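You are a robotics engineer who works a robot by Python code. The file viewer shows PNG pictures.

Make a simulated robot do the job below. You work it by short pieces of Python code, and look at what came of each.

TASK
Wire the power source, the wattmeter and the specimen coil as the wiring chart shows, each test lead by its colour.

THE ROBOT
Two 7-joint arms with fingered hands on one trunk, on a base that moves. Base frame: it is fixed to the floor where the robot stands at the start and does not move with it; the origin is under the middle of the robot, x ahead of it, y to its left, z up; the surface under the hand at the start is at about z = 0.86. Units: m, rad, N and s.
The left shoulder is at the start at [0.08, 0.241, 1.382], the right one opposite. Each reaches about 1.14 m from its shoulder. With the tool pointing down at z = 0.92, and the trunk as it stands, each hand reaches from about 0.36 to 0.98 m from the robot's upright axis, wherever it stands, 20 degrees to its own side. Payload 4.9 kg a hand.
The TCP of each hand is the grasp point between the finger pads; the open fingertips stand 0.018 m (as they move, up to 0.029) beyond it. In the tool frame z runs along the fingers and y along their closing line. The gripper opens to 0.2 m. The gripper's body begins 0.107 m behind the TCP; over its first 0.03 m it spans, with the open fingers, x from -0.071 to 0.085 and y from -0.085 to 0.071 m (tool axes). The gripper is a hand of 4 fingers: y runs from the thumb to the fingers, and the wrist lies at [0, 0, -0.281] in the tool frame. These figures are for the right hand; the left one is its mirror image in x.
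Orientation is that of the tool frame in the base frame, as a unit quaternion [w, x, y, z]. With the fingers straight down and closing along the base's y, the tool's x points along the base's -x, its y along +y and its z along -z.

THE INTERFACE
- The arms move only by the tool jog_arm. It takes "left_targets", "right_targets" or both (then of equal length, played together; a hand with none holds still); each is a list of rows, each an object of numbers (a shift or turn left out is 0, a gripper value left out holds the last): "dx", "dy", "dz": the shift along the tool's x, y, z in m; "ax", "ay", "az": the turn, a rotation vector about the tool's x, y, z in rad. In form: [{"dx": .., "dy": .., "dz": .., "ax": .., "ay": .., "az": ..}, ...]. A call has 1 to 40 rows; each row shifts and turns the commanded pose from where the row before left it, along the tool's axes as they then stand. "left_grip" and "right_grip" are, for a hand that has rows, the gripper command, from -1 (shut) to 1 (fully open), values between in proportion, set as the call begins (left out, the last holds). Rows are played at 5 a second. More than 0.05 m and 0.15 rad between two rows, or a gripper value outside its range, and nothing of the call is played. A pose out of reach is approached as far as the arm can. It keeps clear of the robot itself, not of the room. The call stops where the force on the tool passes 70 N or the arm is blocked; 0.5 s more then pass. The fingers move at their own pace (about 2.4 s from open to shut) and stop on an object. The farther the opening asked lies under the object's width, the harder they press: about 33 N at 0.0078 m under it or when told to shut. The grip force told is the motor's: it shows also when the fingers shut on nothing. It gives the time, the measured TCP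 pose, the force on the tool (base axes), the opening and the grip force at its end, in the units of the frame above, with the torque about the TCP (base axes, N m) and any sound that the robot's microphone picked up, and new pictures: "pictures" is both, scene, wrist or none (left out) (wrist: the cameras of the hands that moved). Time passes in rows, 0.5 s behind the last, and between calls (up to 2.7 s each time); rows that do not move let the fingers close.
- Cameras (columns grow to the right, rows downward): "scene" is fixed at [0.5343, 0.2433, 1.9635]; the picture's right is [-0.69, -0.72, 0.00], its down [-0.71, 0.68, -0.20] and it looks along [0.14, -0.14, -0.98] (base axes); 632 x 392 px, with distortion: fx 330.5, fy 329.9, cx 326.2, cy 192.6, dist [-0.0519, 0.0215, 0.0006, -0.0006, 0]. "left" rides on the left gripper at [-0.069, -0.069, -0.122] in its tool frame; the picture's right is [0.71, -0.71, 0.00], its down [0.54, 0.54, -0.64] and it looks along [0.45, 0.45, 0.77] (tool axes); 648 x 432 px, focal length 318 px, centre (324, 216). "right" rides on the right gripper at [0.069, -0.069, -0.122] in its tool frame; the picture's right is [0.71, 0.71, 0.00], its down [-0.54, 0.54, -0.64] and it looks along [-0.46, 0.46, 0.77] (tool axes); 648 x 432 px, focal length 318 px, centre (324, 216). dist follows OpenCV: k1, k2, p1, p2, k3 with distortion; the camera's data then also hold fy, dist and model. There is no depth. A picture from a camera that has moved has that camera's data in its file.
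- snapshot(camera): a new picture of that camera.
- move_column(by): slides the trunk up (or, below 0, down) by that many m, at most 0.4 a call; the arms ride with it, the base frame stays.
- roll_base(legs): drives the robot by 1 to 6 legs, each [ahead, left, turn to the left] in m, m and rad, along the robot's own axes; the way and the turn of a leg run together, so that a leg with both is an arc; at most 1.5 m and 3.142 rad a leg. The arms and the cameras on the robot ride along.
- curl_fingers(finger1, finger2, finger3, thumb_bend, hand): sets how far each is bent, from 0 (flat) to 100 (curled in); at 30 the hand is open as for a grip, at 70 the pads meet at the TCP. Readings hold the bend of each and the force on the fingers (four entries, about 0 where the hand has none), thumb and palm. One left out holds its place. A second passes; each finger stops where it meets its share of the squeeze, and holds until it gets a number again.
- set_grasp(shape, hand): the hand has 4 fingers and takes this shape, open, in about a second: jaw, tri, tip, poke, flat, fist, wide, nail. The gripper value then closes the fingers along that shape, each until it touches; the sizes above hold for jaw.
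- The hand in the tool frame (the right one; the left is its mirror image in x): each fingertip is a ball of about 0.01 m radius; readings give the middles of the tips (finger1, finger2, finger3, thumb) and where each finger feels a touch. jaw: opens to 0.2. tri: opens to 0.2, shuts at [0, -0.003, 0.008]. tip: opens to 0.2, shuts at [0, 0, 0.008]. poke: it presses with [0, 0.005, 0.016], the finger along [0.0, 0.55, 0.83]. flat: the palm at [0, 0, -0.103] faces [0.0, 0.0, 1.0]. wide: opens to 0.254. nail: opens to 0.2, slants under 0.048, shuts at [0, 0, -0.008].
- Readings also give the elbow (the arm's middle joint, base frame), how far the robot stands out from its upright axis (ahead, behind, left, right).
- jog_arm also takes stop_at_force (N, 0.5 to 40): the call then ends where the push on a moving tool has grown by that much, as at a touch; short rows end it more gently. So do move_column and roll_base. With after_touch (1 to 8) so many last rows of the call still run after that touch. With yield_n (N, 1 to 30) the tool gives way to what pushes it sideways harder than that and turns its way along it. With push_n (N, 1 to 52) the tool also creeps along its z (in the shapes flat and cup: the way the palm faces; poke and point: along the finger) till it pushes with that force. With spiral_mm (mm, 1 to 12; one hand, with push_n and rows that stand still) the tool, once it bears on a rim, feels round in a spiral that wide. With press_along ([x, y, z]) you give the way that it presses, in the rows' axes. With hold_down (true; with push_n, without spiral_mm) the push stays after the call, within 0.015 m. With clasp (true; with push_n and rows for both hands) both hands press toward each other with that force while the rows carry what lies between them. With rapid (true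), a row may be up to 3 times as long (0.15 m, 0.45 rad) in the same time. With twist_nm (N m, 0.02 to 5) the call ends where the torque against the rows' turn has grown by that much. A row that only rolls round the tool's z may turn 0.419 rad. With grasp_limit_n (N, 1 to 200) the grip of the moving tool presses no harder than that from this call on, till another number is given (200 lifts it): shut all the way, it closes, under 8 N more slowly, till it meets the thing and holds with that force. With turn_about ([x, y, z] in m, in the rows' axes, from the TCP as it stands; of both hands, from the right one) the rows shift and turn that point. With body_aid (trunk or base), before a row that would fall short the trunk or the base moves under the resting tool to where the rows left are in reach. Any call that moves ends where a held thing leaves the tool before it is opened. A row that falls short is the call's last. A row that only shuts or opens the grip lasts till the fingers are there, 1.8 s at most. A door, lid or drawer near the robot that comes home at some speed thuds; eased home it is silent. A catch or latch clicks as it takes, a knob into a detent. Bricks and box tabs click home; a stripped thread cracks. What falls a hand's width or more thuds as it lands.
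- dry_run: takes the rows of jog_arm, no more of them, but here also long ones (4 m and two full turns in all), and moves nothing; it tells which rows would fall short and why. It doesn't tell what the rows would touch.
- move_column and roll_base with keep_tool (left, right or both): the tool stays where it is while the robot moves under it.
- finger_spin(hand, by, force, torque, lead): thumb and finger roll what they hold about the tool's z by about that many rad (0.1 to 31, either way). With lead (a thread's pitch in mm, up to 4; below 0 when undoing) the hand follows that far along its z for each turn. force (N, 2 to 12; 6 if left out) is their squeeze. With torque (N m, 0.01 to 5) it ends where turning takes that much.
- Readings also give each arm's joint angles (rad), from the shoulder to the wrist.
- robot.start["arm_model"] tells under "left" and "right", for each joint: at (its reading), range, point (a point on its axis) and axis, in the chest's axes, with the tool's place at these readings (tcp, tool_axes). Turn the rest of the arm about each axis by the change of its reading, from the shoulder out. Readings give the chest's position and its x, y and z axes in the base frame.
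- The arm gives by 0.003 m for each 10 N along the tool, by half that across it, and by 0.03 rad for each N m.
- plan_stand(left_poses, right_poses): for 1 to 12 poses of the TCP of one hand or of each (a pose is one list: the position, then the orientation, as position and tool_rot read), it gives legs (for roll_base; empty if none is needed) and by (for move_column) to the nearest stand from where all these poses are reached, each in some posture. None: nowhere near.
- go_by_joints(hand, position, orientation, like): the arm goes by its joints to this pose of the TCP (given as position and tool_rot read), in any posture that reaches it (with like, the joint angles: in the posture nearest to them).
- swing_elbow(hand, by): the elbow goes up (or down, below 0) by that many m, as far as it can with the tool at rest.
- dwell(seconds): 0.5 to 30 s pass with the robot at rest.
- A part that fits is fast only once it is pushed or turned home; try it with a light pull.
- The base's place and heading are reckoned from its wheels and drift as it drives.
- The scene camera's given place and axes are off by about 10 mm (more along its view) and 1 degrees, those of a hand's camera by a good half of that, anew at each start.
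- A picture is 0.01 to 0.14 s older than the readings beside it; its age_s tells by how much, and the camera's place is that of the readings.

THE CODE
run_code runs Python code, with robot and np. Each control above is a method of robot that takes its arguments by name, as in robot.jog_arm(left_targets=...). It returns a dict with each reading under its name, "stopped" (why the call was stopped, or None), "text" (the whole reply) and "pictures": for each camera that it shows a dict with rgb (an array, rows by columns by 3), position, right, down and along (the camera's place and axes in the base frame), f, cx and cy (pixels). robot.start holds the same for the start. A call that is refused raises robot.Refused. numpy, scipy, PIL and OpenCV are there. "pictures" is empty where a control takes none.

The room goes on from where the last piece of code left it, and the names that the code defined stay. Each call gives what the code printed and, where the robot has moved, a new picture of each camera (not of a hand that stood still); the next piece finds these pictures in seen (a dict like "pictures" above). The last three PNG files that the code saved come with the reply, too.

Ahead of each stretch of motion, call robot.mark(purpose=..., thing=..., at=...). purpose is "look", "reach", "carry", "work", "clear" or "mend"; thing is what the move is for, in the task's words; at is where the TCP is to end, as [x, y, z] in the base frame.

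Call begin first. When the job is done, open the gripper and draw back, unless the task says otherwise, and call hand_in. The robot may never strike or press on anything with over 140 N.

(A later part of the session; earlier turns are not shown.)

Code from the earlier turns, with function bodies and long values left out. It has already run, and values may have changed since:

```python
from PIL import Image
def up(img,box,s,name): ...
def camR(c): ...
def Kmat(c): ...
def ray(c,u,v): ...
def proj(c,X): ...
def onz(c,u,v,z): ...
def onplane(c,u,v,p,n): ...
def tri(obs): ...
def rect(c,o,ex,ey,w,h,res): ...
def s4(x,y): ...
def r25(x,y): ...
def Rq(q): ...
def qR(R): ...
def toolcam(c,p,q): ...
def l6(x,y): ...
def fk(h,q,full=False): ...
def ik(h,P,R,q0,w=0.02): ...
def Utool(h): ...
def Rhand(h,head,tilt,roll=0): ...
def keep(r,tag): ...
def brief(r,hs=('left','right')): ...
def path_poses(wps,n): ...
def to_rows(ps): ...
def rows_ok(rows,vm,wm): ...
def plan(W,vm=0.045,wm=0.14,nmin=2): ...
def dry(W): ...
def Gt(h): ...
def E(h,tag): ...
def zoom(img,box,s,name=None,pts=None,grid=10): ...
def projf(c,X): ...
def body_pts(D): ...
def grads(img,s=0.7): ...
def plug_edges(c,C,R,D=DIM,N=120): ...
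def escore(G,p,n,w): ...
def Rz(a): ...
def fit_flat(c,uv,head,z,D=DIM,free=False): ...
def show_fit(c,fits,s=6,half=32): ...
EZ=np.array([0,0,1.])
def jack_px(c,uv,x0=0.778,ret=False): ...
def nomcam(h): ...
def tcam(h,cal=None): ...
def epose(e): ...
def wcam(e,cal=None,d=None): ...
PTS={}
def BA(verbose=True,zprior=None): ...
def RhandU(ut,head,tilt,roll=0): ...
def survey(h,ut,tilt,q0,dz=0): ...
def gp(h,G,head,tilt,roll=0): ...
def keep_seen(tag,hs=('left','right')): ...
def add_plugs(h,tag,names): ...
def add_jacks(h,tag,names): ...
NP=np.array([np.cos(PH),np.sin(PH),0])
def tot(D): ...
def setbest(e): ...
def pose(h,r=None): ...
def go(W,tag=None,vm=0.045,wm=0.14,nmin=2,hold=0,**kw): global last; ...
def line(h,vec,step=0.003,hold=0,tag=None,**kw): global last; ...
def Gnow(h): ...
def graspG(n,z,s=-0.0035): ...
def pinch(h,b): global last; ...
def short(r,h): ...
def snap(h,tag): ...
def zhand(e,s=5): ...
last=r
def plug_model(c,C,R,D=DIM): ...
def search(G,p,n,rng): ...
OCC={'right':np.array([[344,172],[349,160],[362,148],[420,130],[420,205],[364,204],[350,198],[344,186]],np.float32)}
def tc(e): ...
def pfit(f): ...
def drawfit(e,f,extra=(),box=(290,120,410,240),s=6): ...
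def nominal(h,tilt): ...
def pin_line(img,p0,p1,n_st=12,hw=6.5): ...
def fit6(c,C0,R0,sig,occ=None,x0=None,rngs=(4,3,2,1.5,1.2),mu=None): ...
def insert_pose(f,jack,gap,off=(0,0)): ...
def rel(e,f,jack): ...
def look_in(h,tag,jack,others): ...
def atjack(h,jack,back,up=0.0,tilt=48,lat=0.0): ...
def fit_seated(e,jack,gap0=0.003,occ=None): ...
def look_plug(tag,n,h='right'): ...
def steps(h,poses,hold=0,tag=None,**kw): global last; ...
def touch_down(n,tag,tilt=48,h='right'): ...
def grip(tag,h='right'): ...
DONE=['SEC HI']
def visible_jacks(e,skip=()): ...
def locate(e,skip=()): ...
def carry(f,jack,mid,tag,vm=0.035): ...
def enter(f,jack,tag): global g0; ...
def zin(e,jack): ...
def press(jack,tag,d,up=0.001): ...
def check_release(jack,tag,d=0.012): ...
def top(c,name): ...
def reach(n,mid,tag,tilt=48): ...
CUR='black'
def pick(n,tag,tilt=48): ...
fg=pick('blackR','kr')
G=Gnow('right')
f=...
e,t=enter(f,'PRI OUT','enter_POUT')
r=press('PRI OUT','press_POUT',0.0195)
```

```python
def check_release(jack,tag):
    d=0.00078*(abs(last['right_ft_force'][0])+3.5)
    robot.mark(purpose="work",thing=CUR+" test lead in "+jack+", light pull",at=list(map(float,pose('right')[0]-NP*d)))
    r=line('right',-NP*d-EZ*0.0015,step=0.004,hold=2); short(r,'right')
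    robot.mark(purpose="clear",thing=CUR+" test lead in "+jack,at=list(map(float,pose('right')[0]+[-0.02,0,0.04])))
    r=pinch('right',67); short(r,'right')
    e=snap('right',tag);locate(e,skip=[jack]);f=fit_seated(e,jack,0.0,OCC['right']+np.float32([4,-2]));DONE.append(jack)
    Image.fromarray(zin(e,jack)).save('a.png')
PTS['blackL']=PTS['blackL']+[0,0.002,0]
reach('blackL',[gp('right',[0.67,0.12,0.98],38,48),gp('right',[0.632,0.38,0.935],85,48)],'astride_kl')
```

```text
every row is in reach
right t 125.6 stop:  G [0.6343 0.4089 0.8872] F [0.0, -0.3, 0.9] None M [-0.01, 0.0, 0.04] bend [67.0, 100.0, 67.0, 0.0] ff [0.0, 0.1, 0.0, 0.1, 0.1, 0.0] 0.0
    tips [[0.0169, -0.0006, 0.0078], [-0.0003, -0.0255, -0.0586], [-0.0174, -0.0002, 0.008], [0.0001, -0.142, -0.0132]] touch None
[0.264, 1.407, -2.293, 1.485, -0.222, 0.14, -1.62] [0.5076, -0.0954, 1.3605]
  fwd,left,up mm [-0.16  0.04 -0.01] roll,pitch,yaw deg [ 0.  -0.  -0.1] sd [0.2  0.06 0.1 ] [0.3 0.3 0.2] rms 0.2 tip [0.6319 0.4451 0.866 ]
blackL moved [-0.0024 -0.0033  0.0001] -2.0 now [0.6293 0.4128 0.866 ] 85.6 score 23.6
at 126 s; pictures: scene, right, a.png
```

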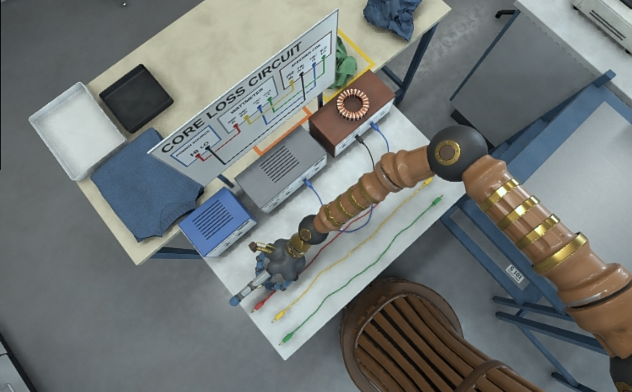

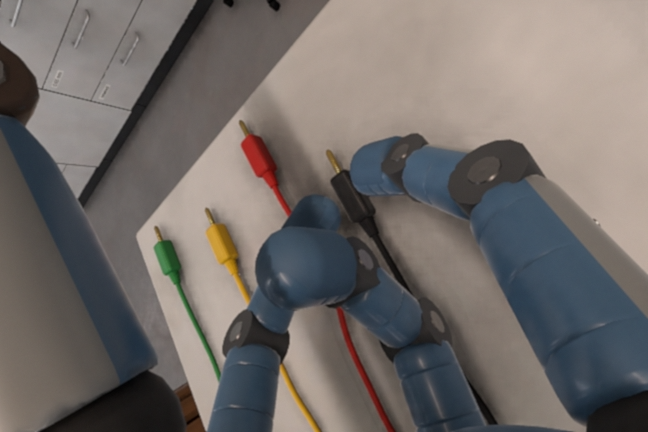

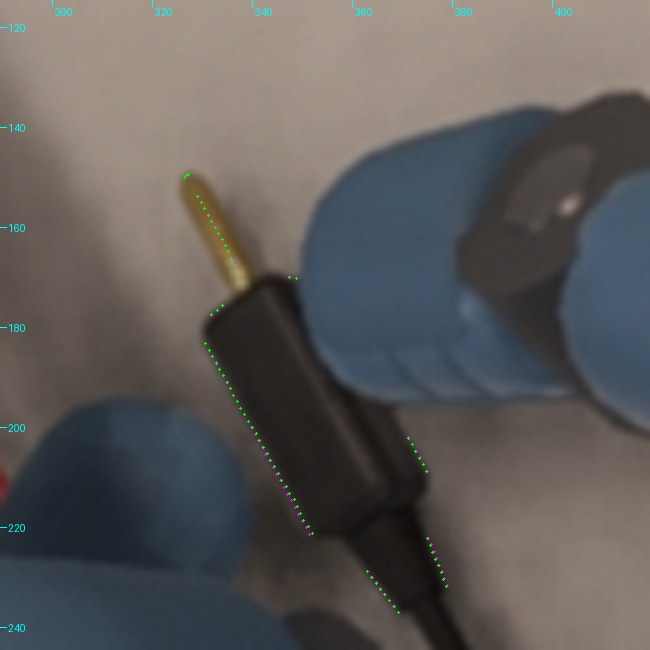

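```python
fg=pick('blackL','kl')
```

```text
right t 128.1 stop: stopped in row 10 (right hand): the force on the tool change G [0.628  0.4082 0.8727] F [0.8, 0.2, 5.2] None M [0.0, 0.01, 0.01] bend [67.0, 100.0, 67.0, 0.0] ff [2.9, 0.0, 2.0, 0.0, 0.0, 0.0] 2.7
    tips [[0.0169, 0.002, 0.0081], [-0.0003, -0.0255, -0.0586], [-0.0171, 0.0009, 0.008], [0.0001, -0.142, -0.0132]] touch [[0.0154, 0.0066, 0.0207], None, [-0.0164, 0.006, 0.0198], None]
  fwd,left,up mm [ 1.41  0.17 -0.  ] roll,pitch,yaw deg [ 0.  -0.  -0.5] sd [0.17 0.06 0.1 ] [0.3 0.3 0.2] rms 0.21 tip [ 0.0001 -0.0208  0.0396]
right t 129.1 stop:  G [0.628  0.4082 0.8727] F [0.2, -0.2, 0.8] [-0.04, -0.14, 1.57] M [0.0, -0.05, -0.01] bend [69.0, 100.0, 69.0, 0.0] ff [9.4, 0.0, 8.8, 0.0, 0.1, 0.0] 9.2
    tips [[0.0145, -0.0003, 0.0066], [-0.0003, -0.0255, -0.0586], [-0.0137, -0.0001, 0.0058], [0.0001, -0.142, -0.0132]] touch [[0.0071, 0.0001, 0.0069], None, [-0.0058, 0.0, 0.0066], None]
  fwd,left,up mm [ 1.21 -0.05  0.27] roll,pitch,yaw deg [ 0.7 -0.2 -0. ] sd [0.31 0.2  0.48] [1.9 1.  0.4] rms 0.16 tip [ 0.0001 -0.0209  0.0392]
at 129 s; pictures: scene, right, a.png
```

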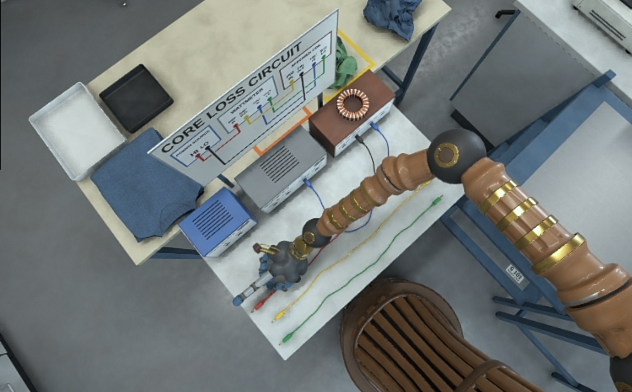

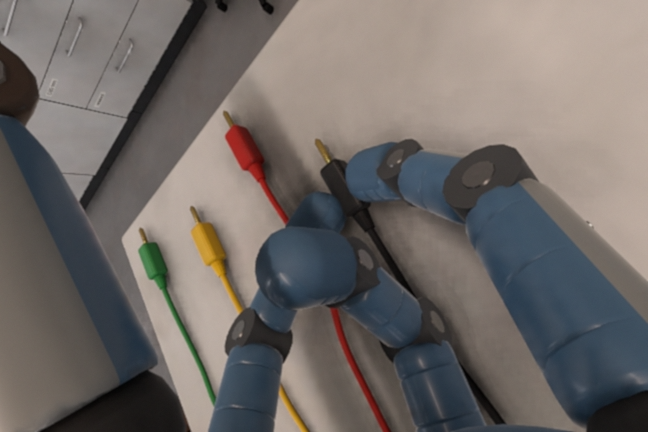

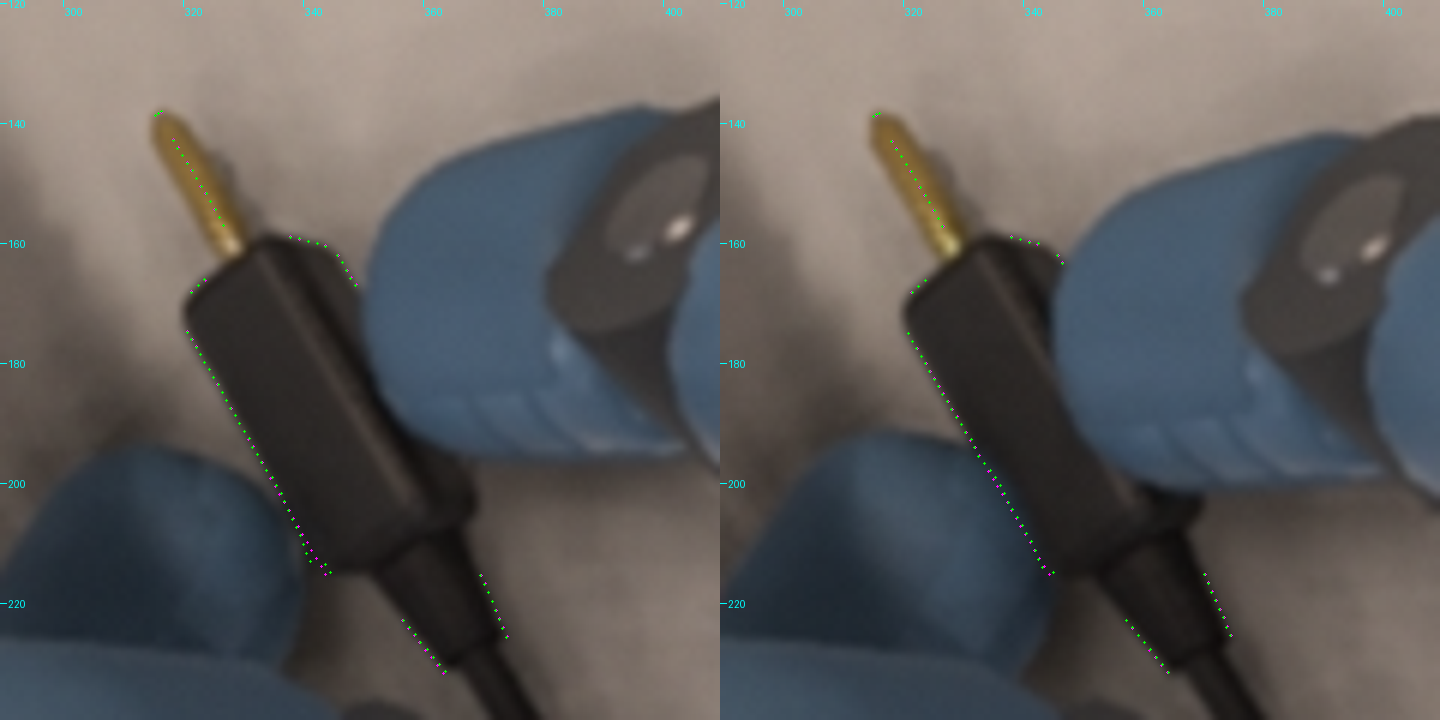

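```python
r=pinch('right',100);short(r,'right')
MU=[0,0.0002,0.0013,0,0,0]
G=Gnow('right')
e,f=carry(fg,'LO',[gp('right',G+[0.005,-0.008,0.028],80,48),gp('right',[0.685,0.378,0.922],38,48)],'front_LO',vm=0.03)
```

```text
right t 130.0 stop:  G [0.6282 0.4086 0.8709] F [0.2, 0.5, -0.3] [0.25, -0.09, 0.17] M [0.01, 0.01, -0.02] bend [69.0, 100.0, 70.0, 0.0] ff [11.9, 0.0, 11.8, 0.0, 0.1, 0.0] 11.9
    tips [[0.0138, -0.0004, 0.0048], [-0.0003, -0.0255, -0.0586], [-0.0137, -0.0001, 0.0058], [0.0001, -0.142, -0.0132]] touch [[0.0072, 0.0001, 0.0057], None, [-0.0063, 0.0, 0.0061], None]
right t 133.8 stop:  G [0.7354 0.3678 0.9101] F [-0.1, 0.2, 0.2] None M [-0.04, 0.02, 0.01] bend [69.0, 100.0, 70.0, 0.0] ff [11.8, 0.0, 11.7, 0.0, 0.0, 0.0] 11.4
    tips [[0.0138, -0.0004, 0.0048], [-0.0003, -0.0255, -0.0586], [-0.0137, -0.0001, 0.0058], [0.0001, -0.142, -0.0132]] touch [[0.007, -0.0001, 0.0065], None, [-0.0066, -0.0005, 0.0061], None]
   HI [ 0.5  -0.05] 0.0088 
   LO [0.3 0.3] 0.0089 
   d mm [-0.02 -0.06  0.37] res px [-0.08  0.12  0.06 -0.1 ]
  fwd,left,up mm [1.64 0.05 0.82] roll,pitch,yaw deg [ 0.1 -0.7  1.3] sd [0.31 0.21 0.48] [1.8 1.  0.4] rms 0.15 tip [-0.0008 -0.0218  0.0389]
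  tip rel jack: depth -19.68 left -0.62 up 1.37 mm; axis yaw 1.3 pitch-up 0.6
at 134 s; pictures: scene, right, a.png
```

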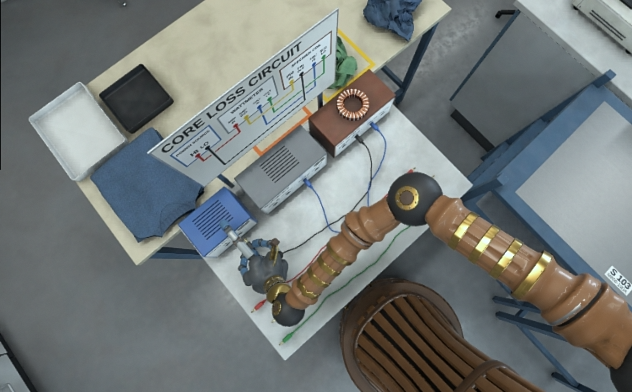

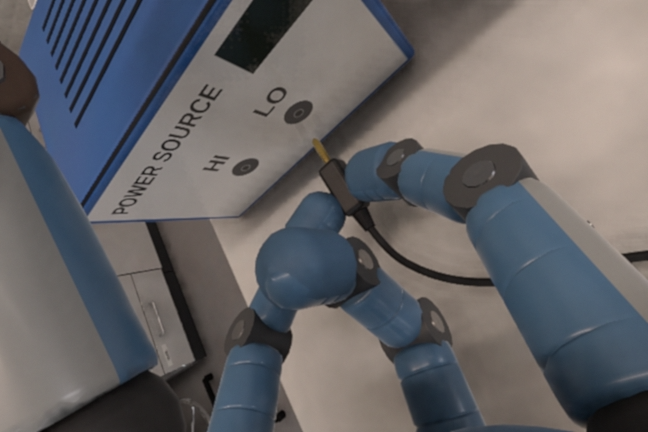

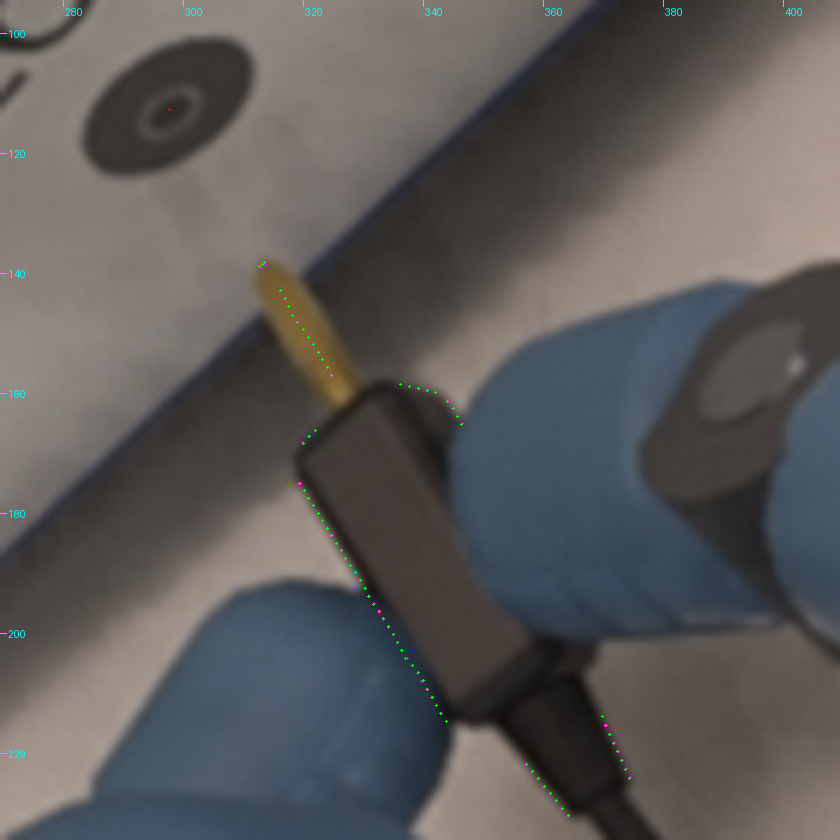

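```python
def insert(f,jack,tag):
    e,t=enter(f,jack,'enter_'+tag);Image.fromarray(zin(e,jack)).save('c.png')
    F=np.array(last['right_ft_force'])
    if last['stopped'] or t[0]<0.0062 or np.abs(F[1:]).max()>3:
        print('CHECK entry');return False
    r=press(jack,'press_'+tag,0.0195)
    if 'snap' not in r['text']:
        print('NO SNAP');return False
    check_release(jack,'rel_'+tag)
    top(robot.snapshot(camera='scene')['pictures']['scene'],'b.png');return True
insert(f,'LO','LO')
```

```text
right t 136.6 stop:  G [0.7625 0.3688 0.9099] F [-4.0, -0.1, -0.3] None M [0.01, 0.03, 0.01] bend [69.0, 100.0, 70.0, 0.0] ff [12.7, 0.1, 12.2, 0.1, 0.0, 0.0] 12.5
    tips [[0.0142, 0.0013, 0.0062], [-0.0003, -0.0255, -0.0586], [-0.0128, 0.0011, 0.0054], [0.0001, -0.142, -0.0132]] touch [[0.0068, 0.0011, 0.006], None, [-0.0058, 0.0014, 0.0058], None]
   HI [ 0.38 -0.83] 0.009 
   d mm [-0.25  0.45  0.1 ] res px [-0.01  0.03]
  tip rel jack: depth 7.03 left 1.00 up 0.29 mm; axis yaw -0.2 pitch-up -0.3
right t 138.3 stop:  G [0.7784 0.3688 0.9119] F [-13.5, -1.0, 1.7] None M [0.0, 0.11, 0.0] bend [69.0, 100.0, 70.0, 0.0] ff [15.8, 0.0, 13.7, 0.1, 0.0, 0.1] 14.4
    tips [[0.014, 0.0047, 0.0065], [-0.0003, -0.0255, -0.0586], [-0.0126, 0.003, 0.0049], [0.0001, -0.142, -0.0132]] touch [[0.0069, 0.0028, 0.006], None, [-0.0067, 0.0037, 0.0049], None]
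   > heard: snap
  fwd,left,up mm [-0.4   0.45  0.39] roll,pitch,yaw deg [15.3 -2.6 -0.6] sd [0.32 0.18 0.43] [2.  2.6 0.8] rms 0.63 tip [0.8098 0.3661 0.9064]
right t 139.6 stop:  G [0.7728 0.3688 0.9093] F [2.9, 1.9, -2.9] [2.74, 1.42, -1.69] M [0.06, 0.0, 0.02] bend [69.0, 100.0, 70.0, 0.0] ff [9.6, 0.1, 11.1, 0.0, 0.0, 0.0] 9.8
    tips [[0.0135, 0.0007, 0.0057], [-0.0003, -0.0255, -0.0586], [-0.0135, 0.0004, 0.0052], [0.0001, -0.142, -0.0132]] touch [[0.0077, 0.0, 0.0064], None, [-0.0056, -0.0001, 0.0057], None]
right t 140.9 stop:  G [0.7711 0.3679 0.9109] F [-0.3, -0.3, 0.4] [0.81, 0.22, -0.54] M [0.03, -0.01, 0.0] bend [67.0, 100.0, 67.0, 0.0] ff [0.1, 0.1, 0.0, 0.1, 0.0, 0.0] 0.0
    tips [[0.0184, -0.0007, 0.0081], [-0.0003, -0.0255, -0.0586], [-0.0171, -0.0006, 0.0076], [0.0001, -0.142, -0.0132]] touch None
  fwd,left,up mm [-0.34  0.53  0.54] roll,pitch,yaw deg [-1.4 -0.3  0.1] sd [0.35 0.17 0.41] [2.1 2.4 1. ] rms 0.23 tip [0.8099 0.3668 0.9053]
at 141 s; pictures: scene, right, c.png, a.png, b.png
```

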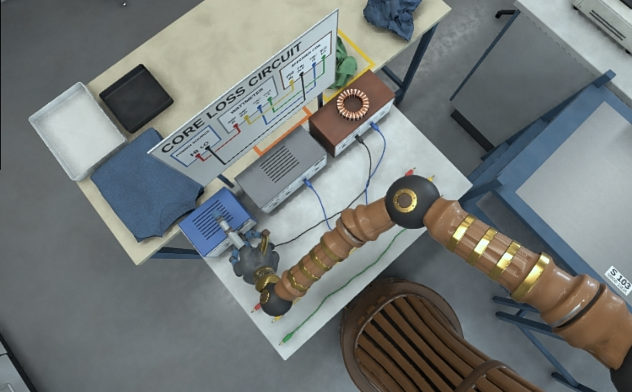

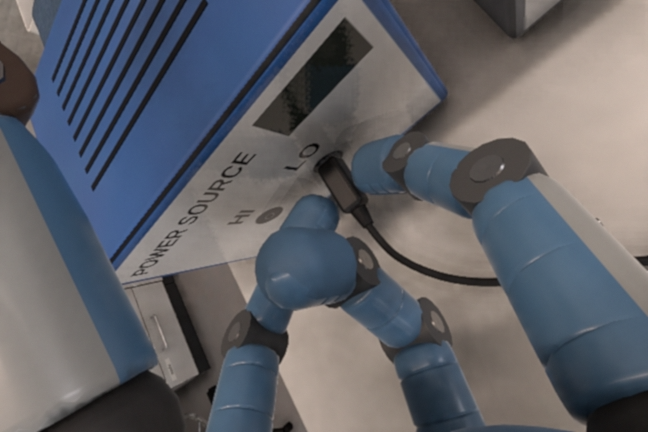

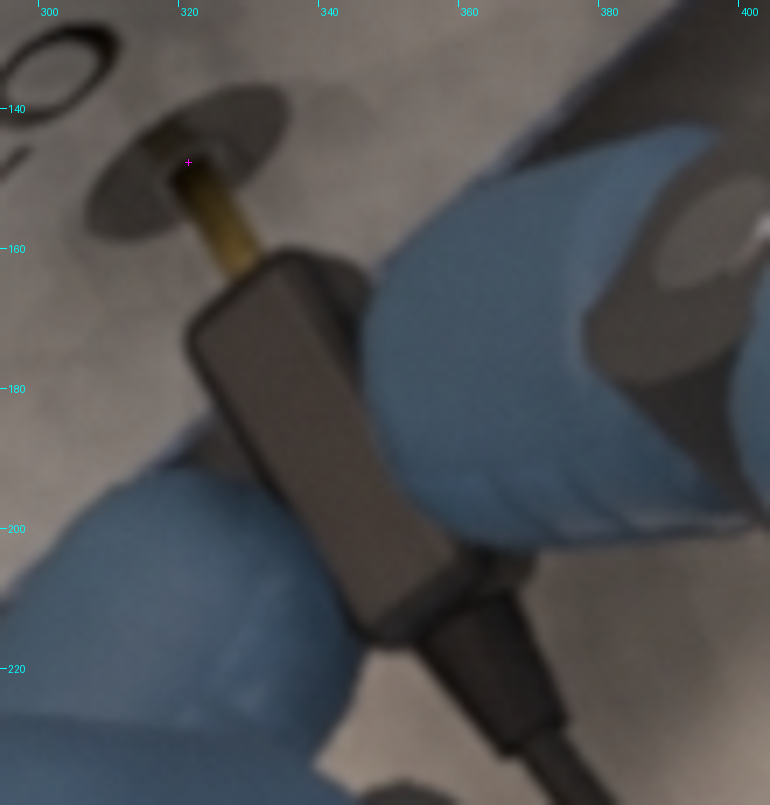

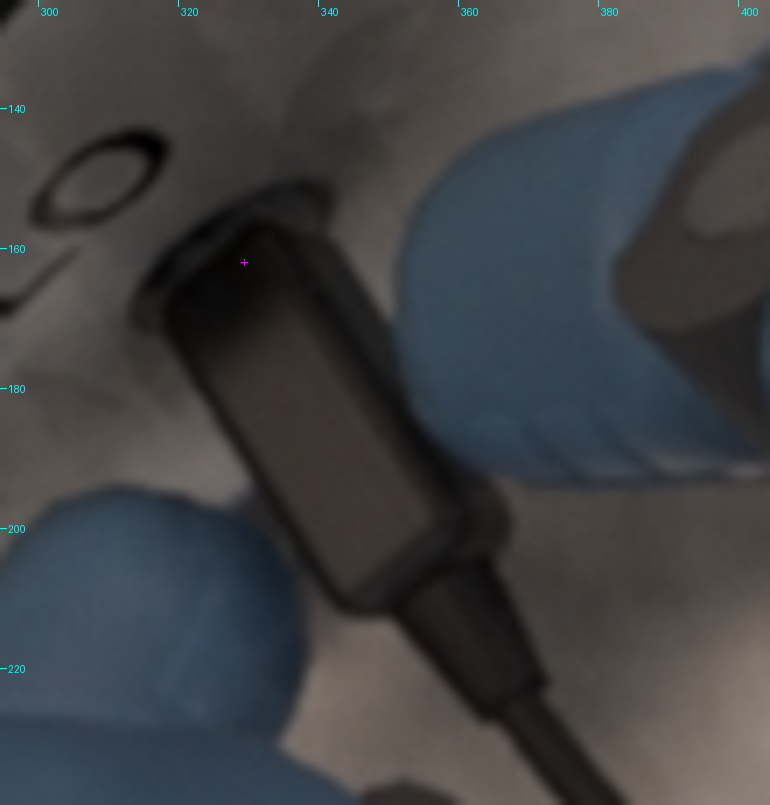

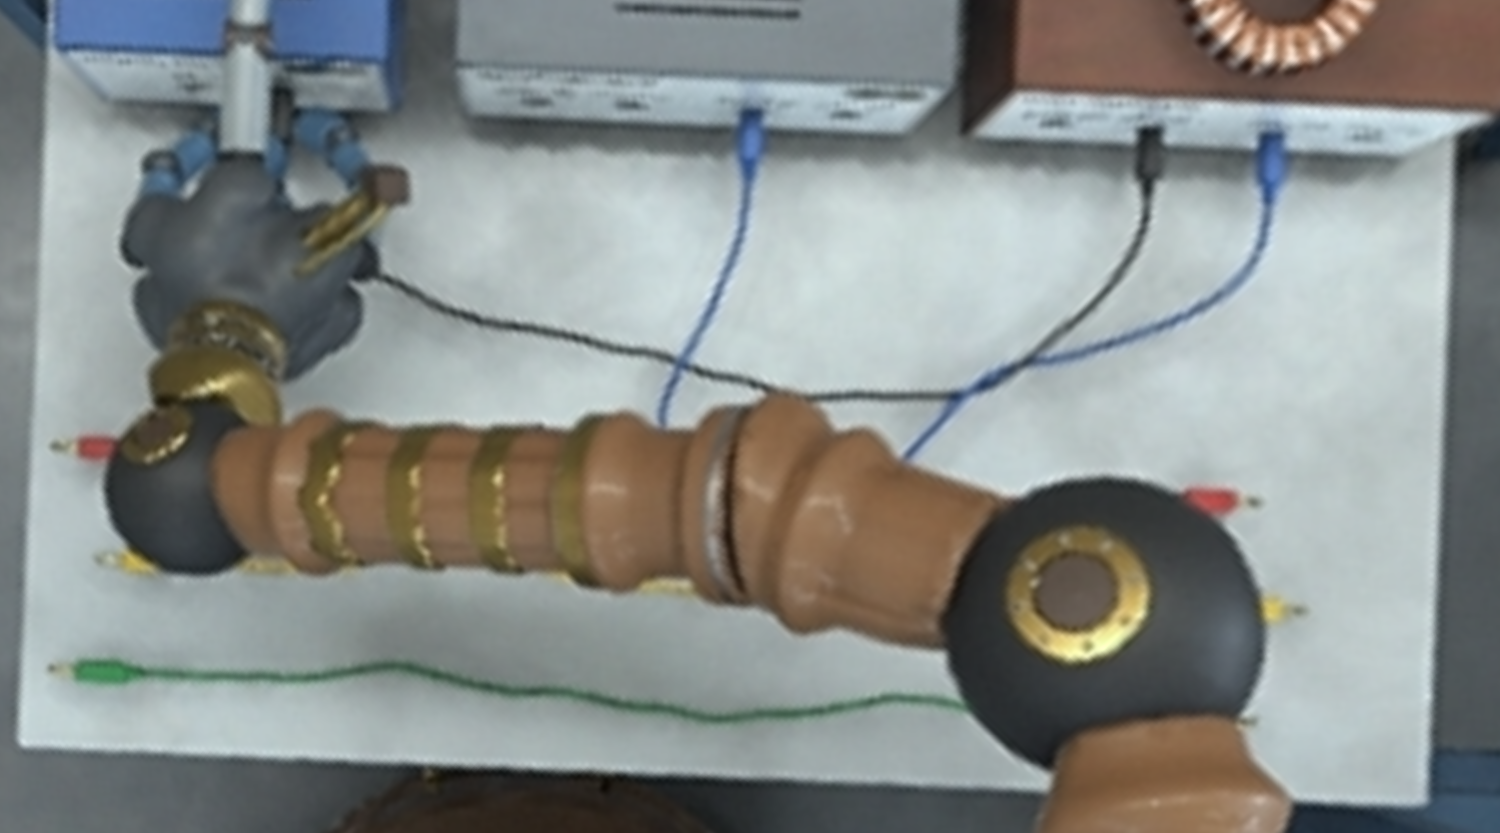

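```python
CUR='red'
reach('redR',[gp('right',[0.68,0.22,0.975],-22,48),gp('right',[0.575,-0.13,0.945],-86,48)],'astride_rr')
```

```text
every row is in reach
right t 145.5 stop:  G [ 0.5589 -0.1757  0.8864] F [-0.2, -0.3, -0.5] None M [0.01, 0.02, -0.01] bend [67.0, 100.0, 67.0, 0.0] ff [0.0, 0.0, 0.0, 0.0, 0.0, 0.0] 0.1
    tips [[0.0184, -0.0007, 0.0081], [-0.0003, -0.0255, -0.0586], [-0.017, -0.0001, 0.0079], [0.0001, -0.142, -0.0132]] touch None
[0.712, 1.337, -2.262, 1.759, 0.927, -1.782, -0.23] [0.4234, -0.2669, 1.3292]
  fwd,left,up mm [-0.16  0.09 -0.  ] roll,pitch,yaw deg [-0.   0.  -0.7] sd [0.23 0.06 0.1 ] [0.3 0.3 0.2] rms 0.17 tip [ 0.5576 -0.2131  0.866 ]
redR moved [0.0005 0.0002 0.0001] -1.1 now [ 0.5591 -0.1807  0.866 ] -92.6 score 18.9
at 145 s; pictures: scene, right, a.png
```

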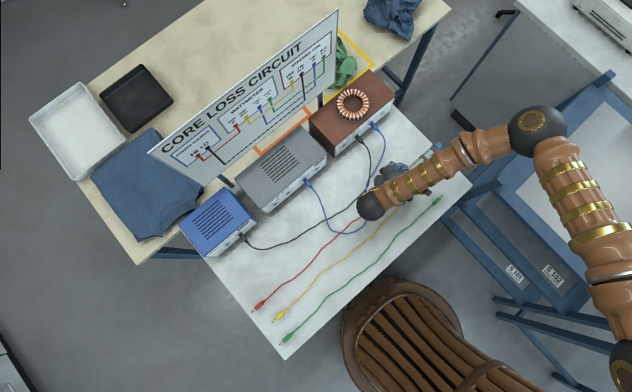

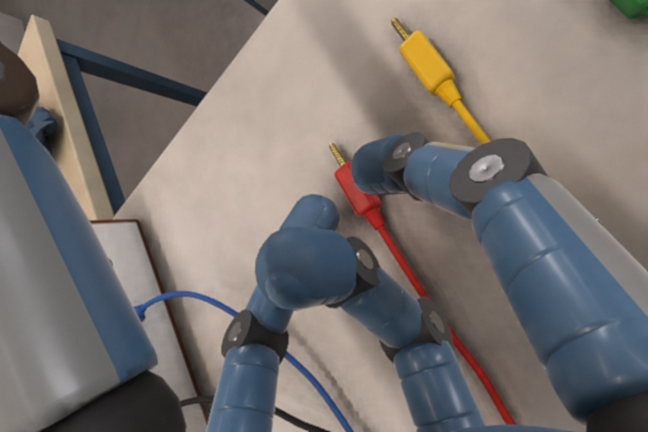

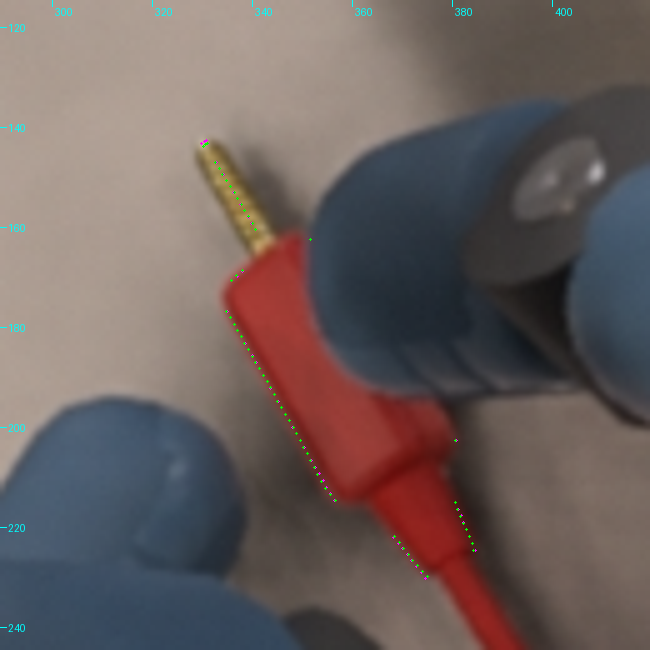

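```python
fg=pick('redR','rr')
top(robot.snapshot(camera='scene')['pictures']['scene'],'b.png')
```

```text
right t 148.2 stop: stopped in row 11 (right hand): the force on the tool change G [ 0.5592 -0.1744  0.872 ] F [-0.7, -0.9, 7.3] None M [-0.09, 0.01, 0.0] bend [67.0, 100.0, 67.0, 0.0] ff [3.9, 0.1, 3.6, 0.0, 0.0, 0.0] 3.7
    tips [[0.0174, -0.0001, 0.0094], [-0.0003, -0.0255, -0.0586], [-0.0158, -0.0005, 0.0087], [0.0001, -0.142, -0.0132]] touch [[0.0143, 0.0061, 0.0208], None, [-0.0155, 0.0058, 0.0199], None]
  fwd,left,up mm [ 2.91 -0.59  0.  ] roll,pitch,yaw deg [-0.   0.  -0.1] sd [0.18 0.06 0.1 ] [0.3 0.3 0.2] rms 0.16 tip [ 0.0007 -0.0218  0.0407]
right t 149.2 stop:  G [ 0.5592 -0.1744  0.872 ] F [0.2, 0.1, -0.6] [-0.25, 0.15, 1.73] M [0.03, -0.03, 0.02] bend [69.0, 100.0, 69.0, 0.0] ff [8.8, 0.1, 9.0, 0.0, 0.0, 0.0] 9.2
    tips [[0.014, 0.0001, 0.0069], [-0.0003, -0.0255, -0.0586], [-0.0139, -0.0002, 0.0073], [0.0001, -0.142, -0.0132]] touch [[0.0073, -0.0007, 0.0067], None, [-0.0076, -0.0001, 0.008], None]
  fwd,left,up mm [ 2.24 -0.01  0.67] roll,pitch,yaw deg [0.9 0.4 0.5] sd [0.31 0.2  0.48] [1.7 1.  0.4] rms 0.25 tip [-0.0002 -0.0216  0.0399]
at 149 s; pictures: scene, right, a.png, b.png
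```

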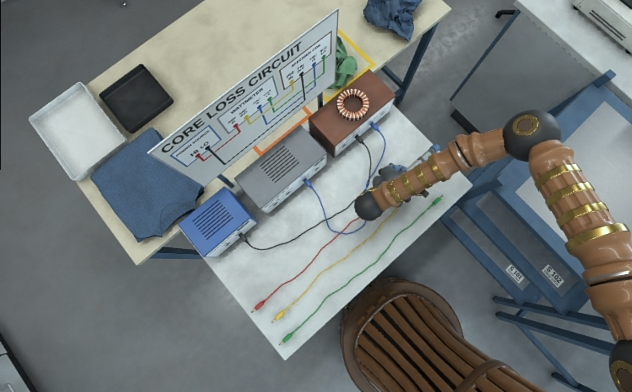

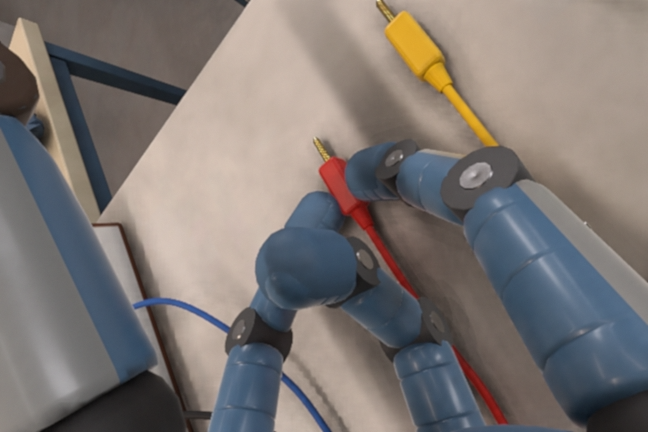

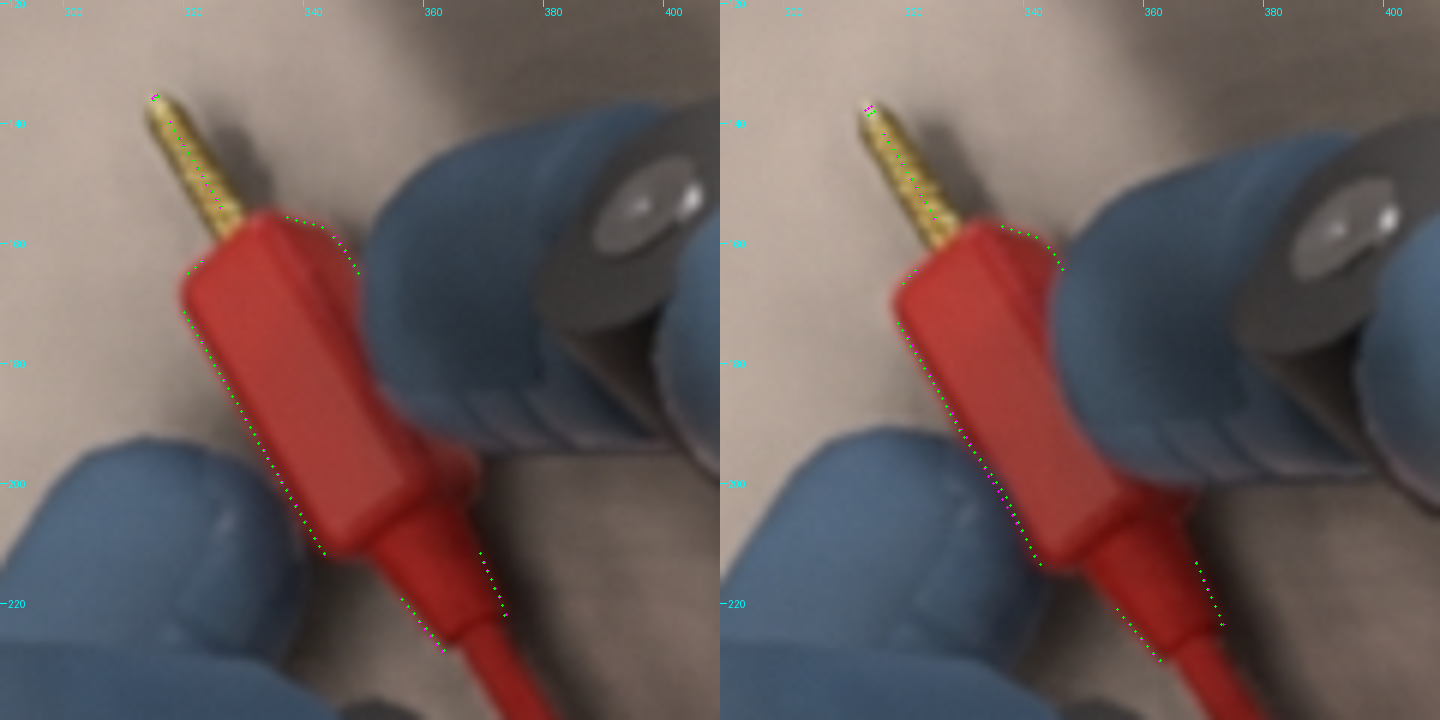

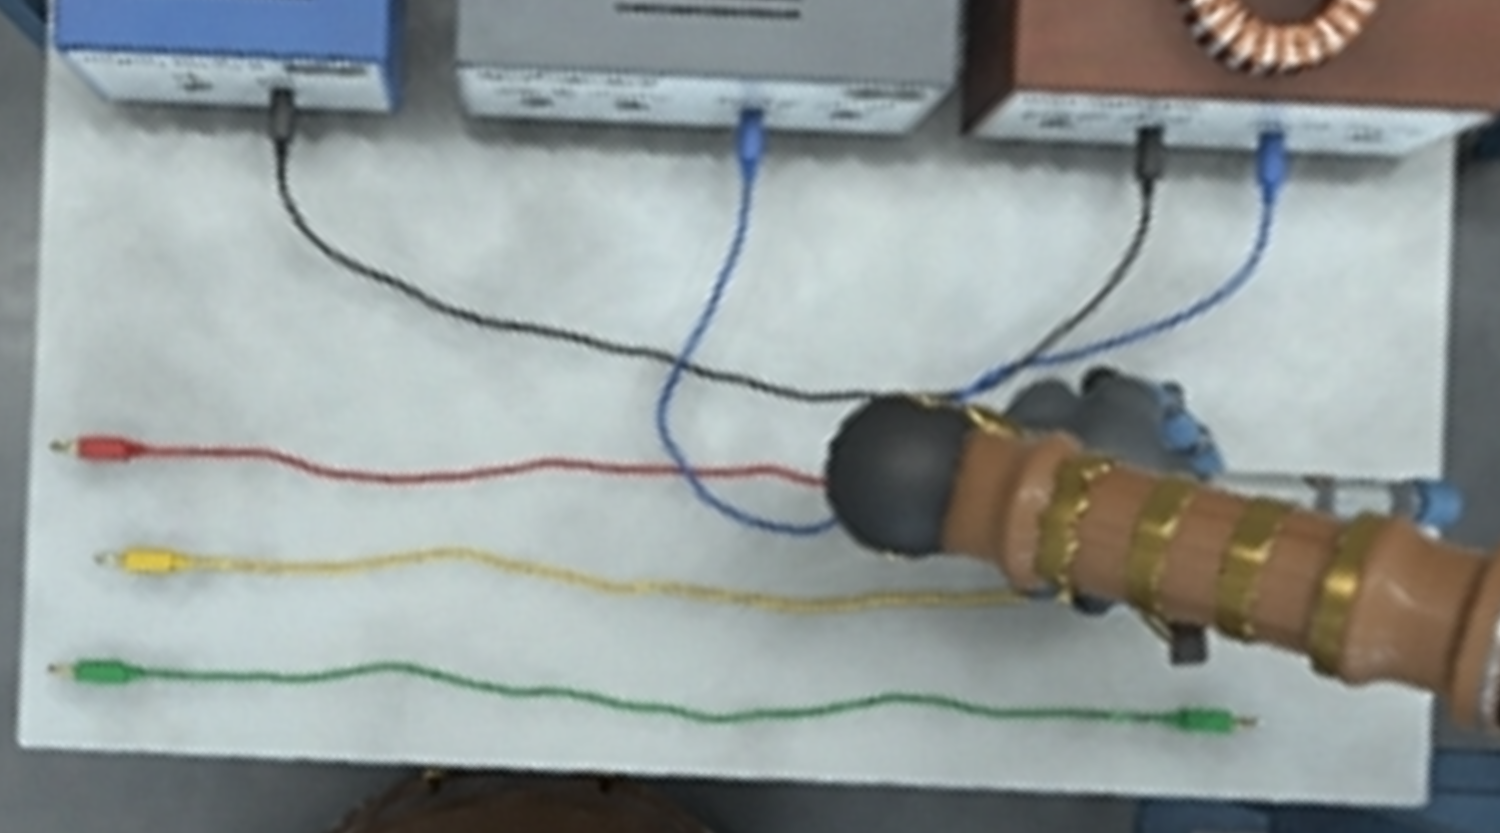

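```python
G=Gnow('right')
mid=[gp('right',G+[-0.002,0.008,0.035],-90,48),gp('right',[0.51,-0.03,1.04],-62,40),gp('right',[0.53,0.15,1.11],-25,38),gp('right',[0.68,0.222,0.96],-5,47)]
W={'right':mid+[insert_pose(fg,'AMP IN',0.02)]}
out=plan(W,0.04,0.12);print(len(out['right']),robot.dry_run(right_targets=out['right'])['text'])
```

```text
26 every row is in reach
right fingertips at the last pose, as now bent (base frame): [[0.728, 0.21, 0.912], [0.697, 0.225, 0.975], [0.729, 0.238, 0.912], [0.808, 0.219, 1.032]]
at 149 s; pictures: scene
```

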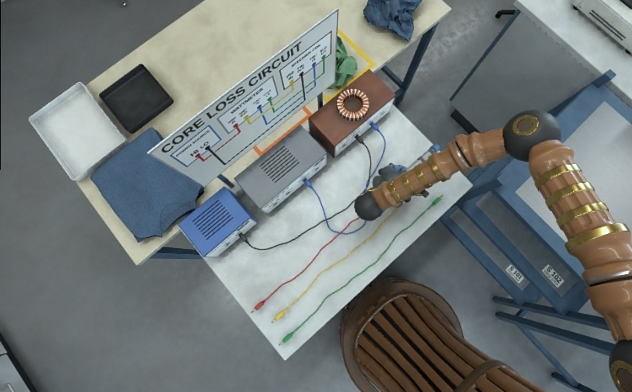

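```python
r=pinch('right',100);short(r,'right')
e,f=carry(fg,'AMP IN',mid,'front_AIN',vm=0.04)
top(robot.snapshot(camera='scene')['pictures']['scene'],'b.png')
```

```text
right t 150.0 stop:  G [ 0.5588 -0.1742  0.872 ] F [-0.4, 0.0, -0.9] [-0.26, 0.16, 0.07] M [-0.03, 0.02, 0.02] bend [69.0, 100.0, 69.0, 0.0] ff [10.8, 0.1, 10.8, 0.0, 0.1, 0.0] 10.7
    tips [[0.0127, 0.0001, 0.0071], [-0.0003, -0.0255, -0.0586], [-0.0139, -0.0002, 0.0073], [0.0001, -0.142, -0.0132]] touch [[0.006, 0.0005, 0.0074], None, [-0.0063, -0.0001, 0.0067], None]
right t 155.6 stop:  G [0.7299 0.2249 0.9114] F [-0.6, 0.7, 0.6] None M [-0.02, -0.01, -0.01] bend [69.0, 100.0, 69.0, 0.0] ff [10.6, 0.0, 10.6, 0.1, 0.0, 0.0] 10.6
    tips [[0.0127, 0.0001, 0.0071], [-0.0003, -0.0255, -0.0586], [-0.0122, 0.0009, 0.0071], [0.0001, -0.142, -0.0132]] touch [[0.0056, 0.0006, 0.008], None, [-0.0072, 0.0001, 0.0074], None]
   AMP IN [-0.04 -0.55] 0.0088 
   AMP OUT [ 0.12 -0.66] 0.0088 
   d mm [-0.15  0.2  -0.11] res px [ 0.04  0.02 -0.03 -0.01]
  fwd,left,up mm [2.07 0.17 0.8 ] roll,pitch,yaw deg [ 2.7 -0.4  0.3] sd [0.32 0.21 0.48] [1.7 1.  0.4] rms 0.31 tip [-0.0003 -0.0219  0.0394]
  tip rel jack: depth -18.94 left 0.98 up 2.19 mm; axis yaw -0.1 pitch-up 0.7
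at 156 s; pictures: scene, right, a.png, b.png
```

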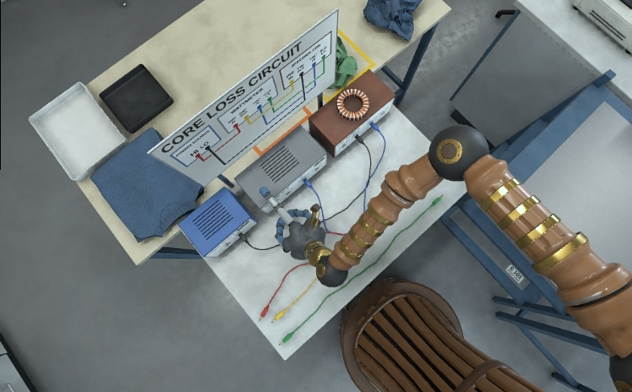

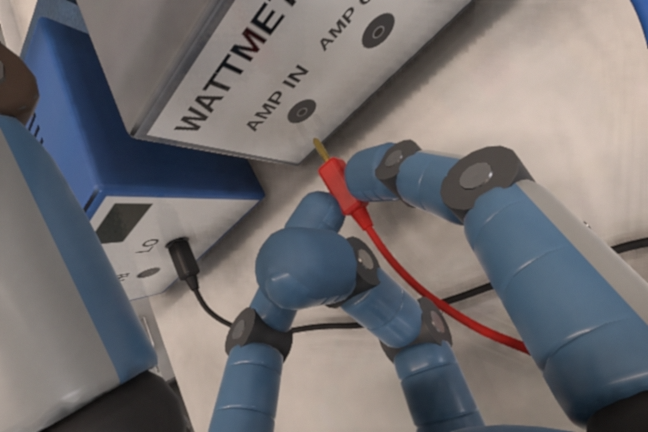

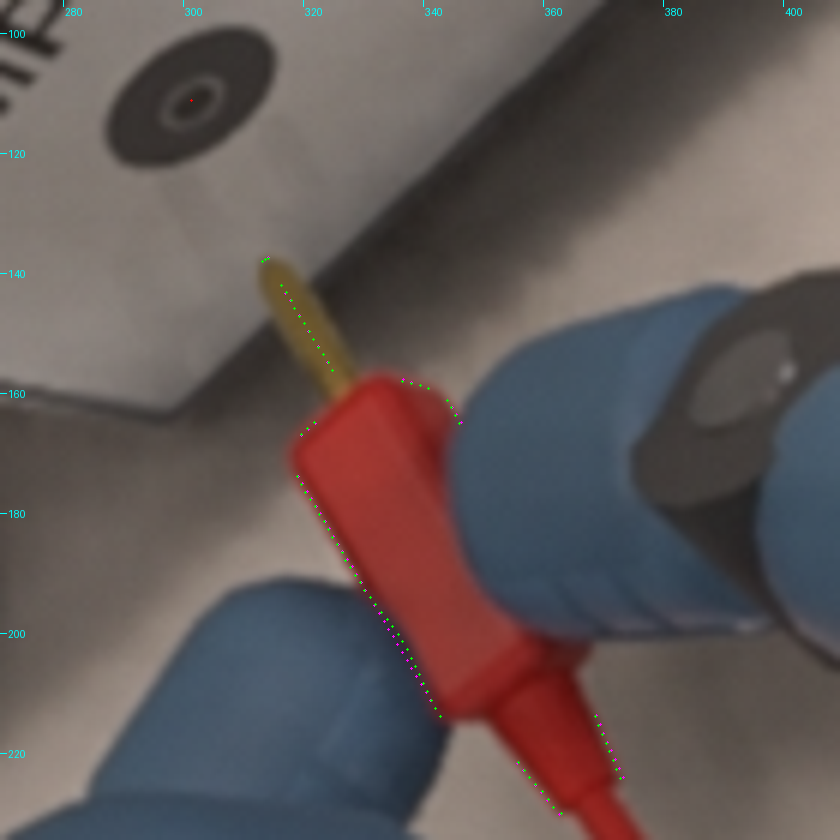

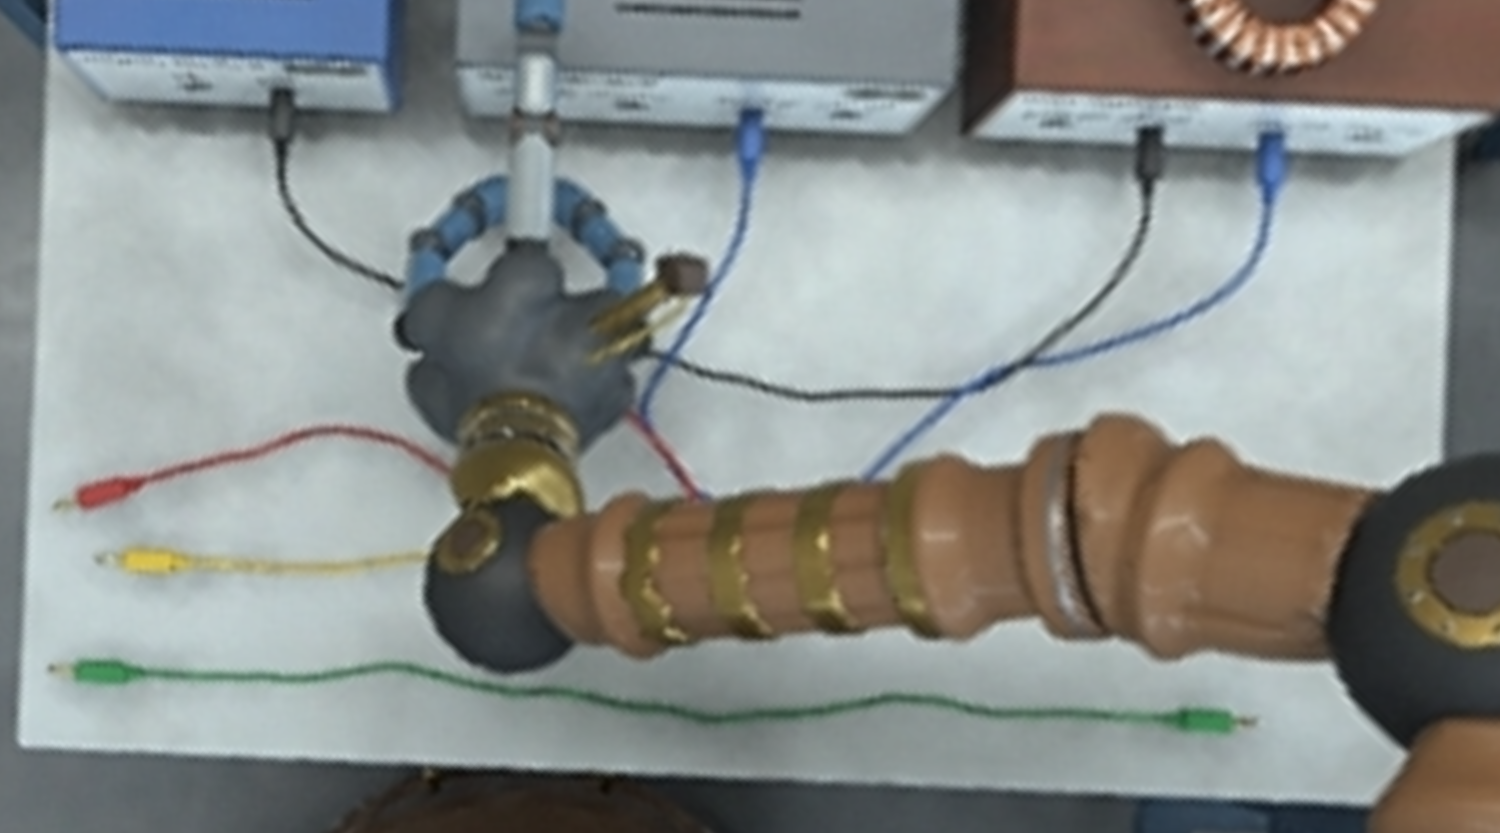

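```python
insert(f,'AMP IN','AIN')
```

```text
right t 158.1 stop:  G [0.7565 0.2224 0.9101] F [-4.1, 0.4, 0.9] None M [0.02, 0.03, 0.03] bend [69.0, 100.0, 69.0, 0.0] ff [11.2, 0.0, 11.4, 0.0, 0.0, 0.0] 11.5
    tips [[0.0127, 0.001, 0.0078], [-0.0003, -0.0255, -0.0586], [-0.0124, 0.0007, 0.0073], [0.0001, -0.142, -0.0132]] touch [[0.0061, 0.0012, 0.0076], None, [-0.0073, 0.0007, 0.0072], None]
   AMP OUT [-1.78 -1.2 ] 0.0088 
   d mm [-0.9  -0.22 -0.24] res px [0.03 0.02]
  tip rel jack: depth 6.98 left -1.00 up 0.49 mm; axis yaw -0.1 pitch-up 0.3
right t 159.5 stop:  G [0.7693 0.2227 0.9103] F [-13.7, 1.1, 2.2] None M [-0.02, 0.08, 0.0] bend [70.0, 100.0, 70.0, 0.0] ff [14.4, 0.1, 15.0, 0.0, 0.0, 0.1] 14.4
    tips [[0.0126, 0.0045, 0.0062], [-0.0003, -0.0255, -0.0586], [-0.013, 0.0041, 0.0071], [0.0001, -0.142, -0.0132]] touch [[0.0063, 0.0038, 0.0064], None, [-0.0065, 0.0033, 0.0076], None]
   > heard: snap
   AMP OUT [0.82 1.8 ] 0.009 
   d mm [ 0.8  -0.21  0.17] res px [-0.02 -0.03]
  fwd,left,up mm [ 0.07 -0.35 -0.45] roll,pitch,yaw deg [ 6.2 -1.5 -0.3] sd [0.3  0.18 0.41] [1.9 2.5 0.9] rms 0.67 tip [0.8042 0.2207 0.905 ]
right t 160.8 stop:  G [0.7643 0.2212 0.9094] F [2.1, 1.9, 1.0] [1.1, 2.21, 0.2] M [0.02, -0.01, 0.01] bend [69.0, 100.0, 69.0, 0.0] ff [9.5, 0.0, 12.1, 0.0, 0.1, 0.0] 10.7
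    tips [[0.0132, -0.0013, 0.0069], [-0.0003, -0.0255, -0.0586], [-0.0135, -0.0006, 0.0076], [0.0001, -0.142, -0.0132]] touch [[0.0061, -0.0008, 0.0071], None, [-0.0078, -0.0004, 0.0072], None]
right t 161.9 stop:  G [0.7637 0.2212 0.909 ] F [0.6, -1.0, 0.3] [0.33, 0.62, -0.04] M [0.01, 0.01, -0.02] bend [67.0, 100.0, 67.0, 0.0] ff [0.0, 0.0, 0.0, 0.0, 0.0, 0.0] 0.1
    tips [[0.0181, 0.0004, 0.0079], [-0.0003, -0.0255, -0.0586], [-0.0176, -0.0002, 0.0069], [0.0001, -0.142, -0.0132]] touch None
   AMP OUT [ 0.37 -0.57] 0.0089 
   d mm [-0.07  0.26 -0.02] res px [-0.01  0.01]
  fwd,left,up mm [ 1.84 -0.26 -0.11] roll,pitch,yaw deg [1.1 2.5 1.2] sd [0.39 0.18 0.4 ] [1.7 2.4 1.1] rms 0.65 tip [0.806  0.2217 0.9031]
at 162 s; pictures: scene, right, c.png, a.png, b.png
```

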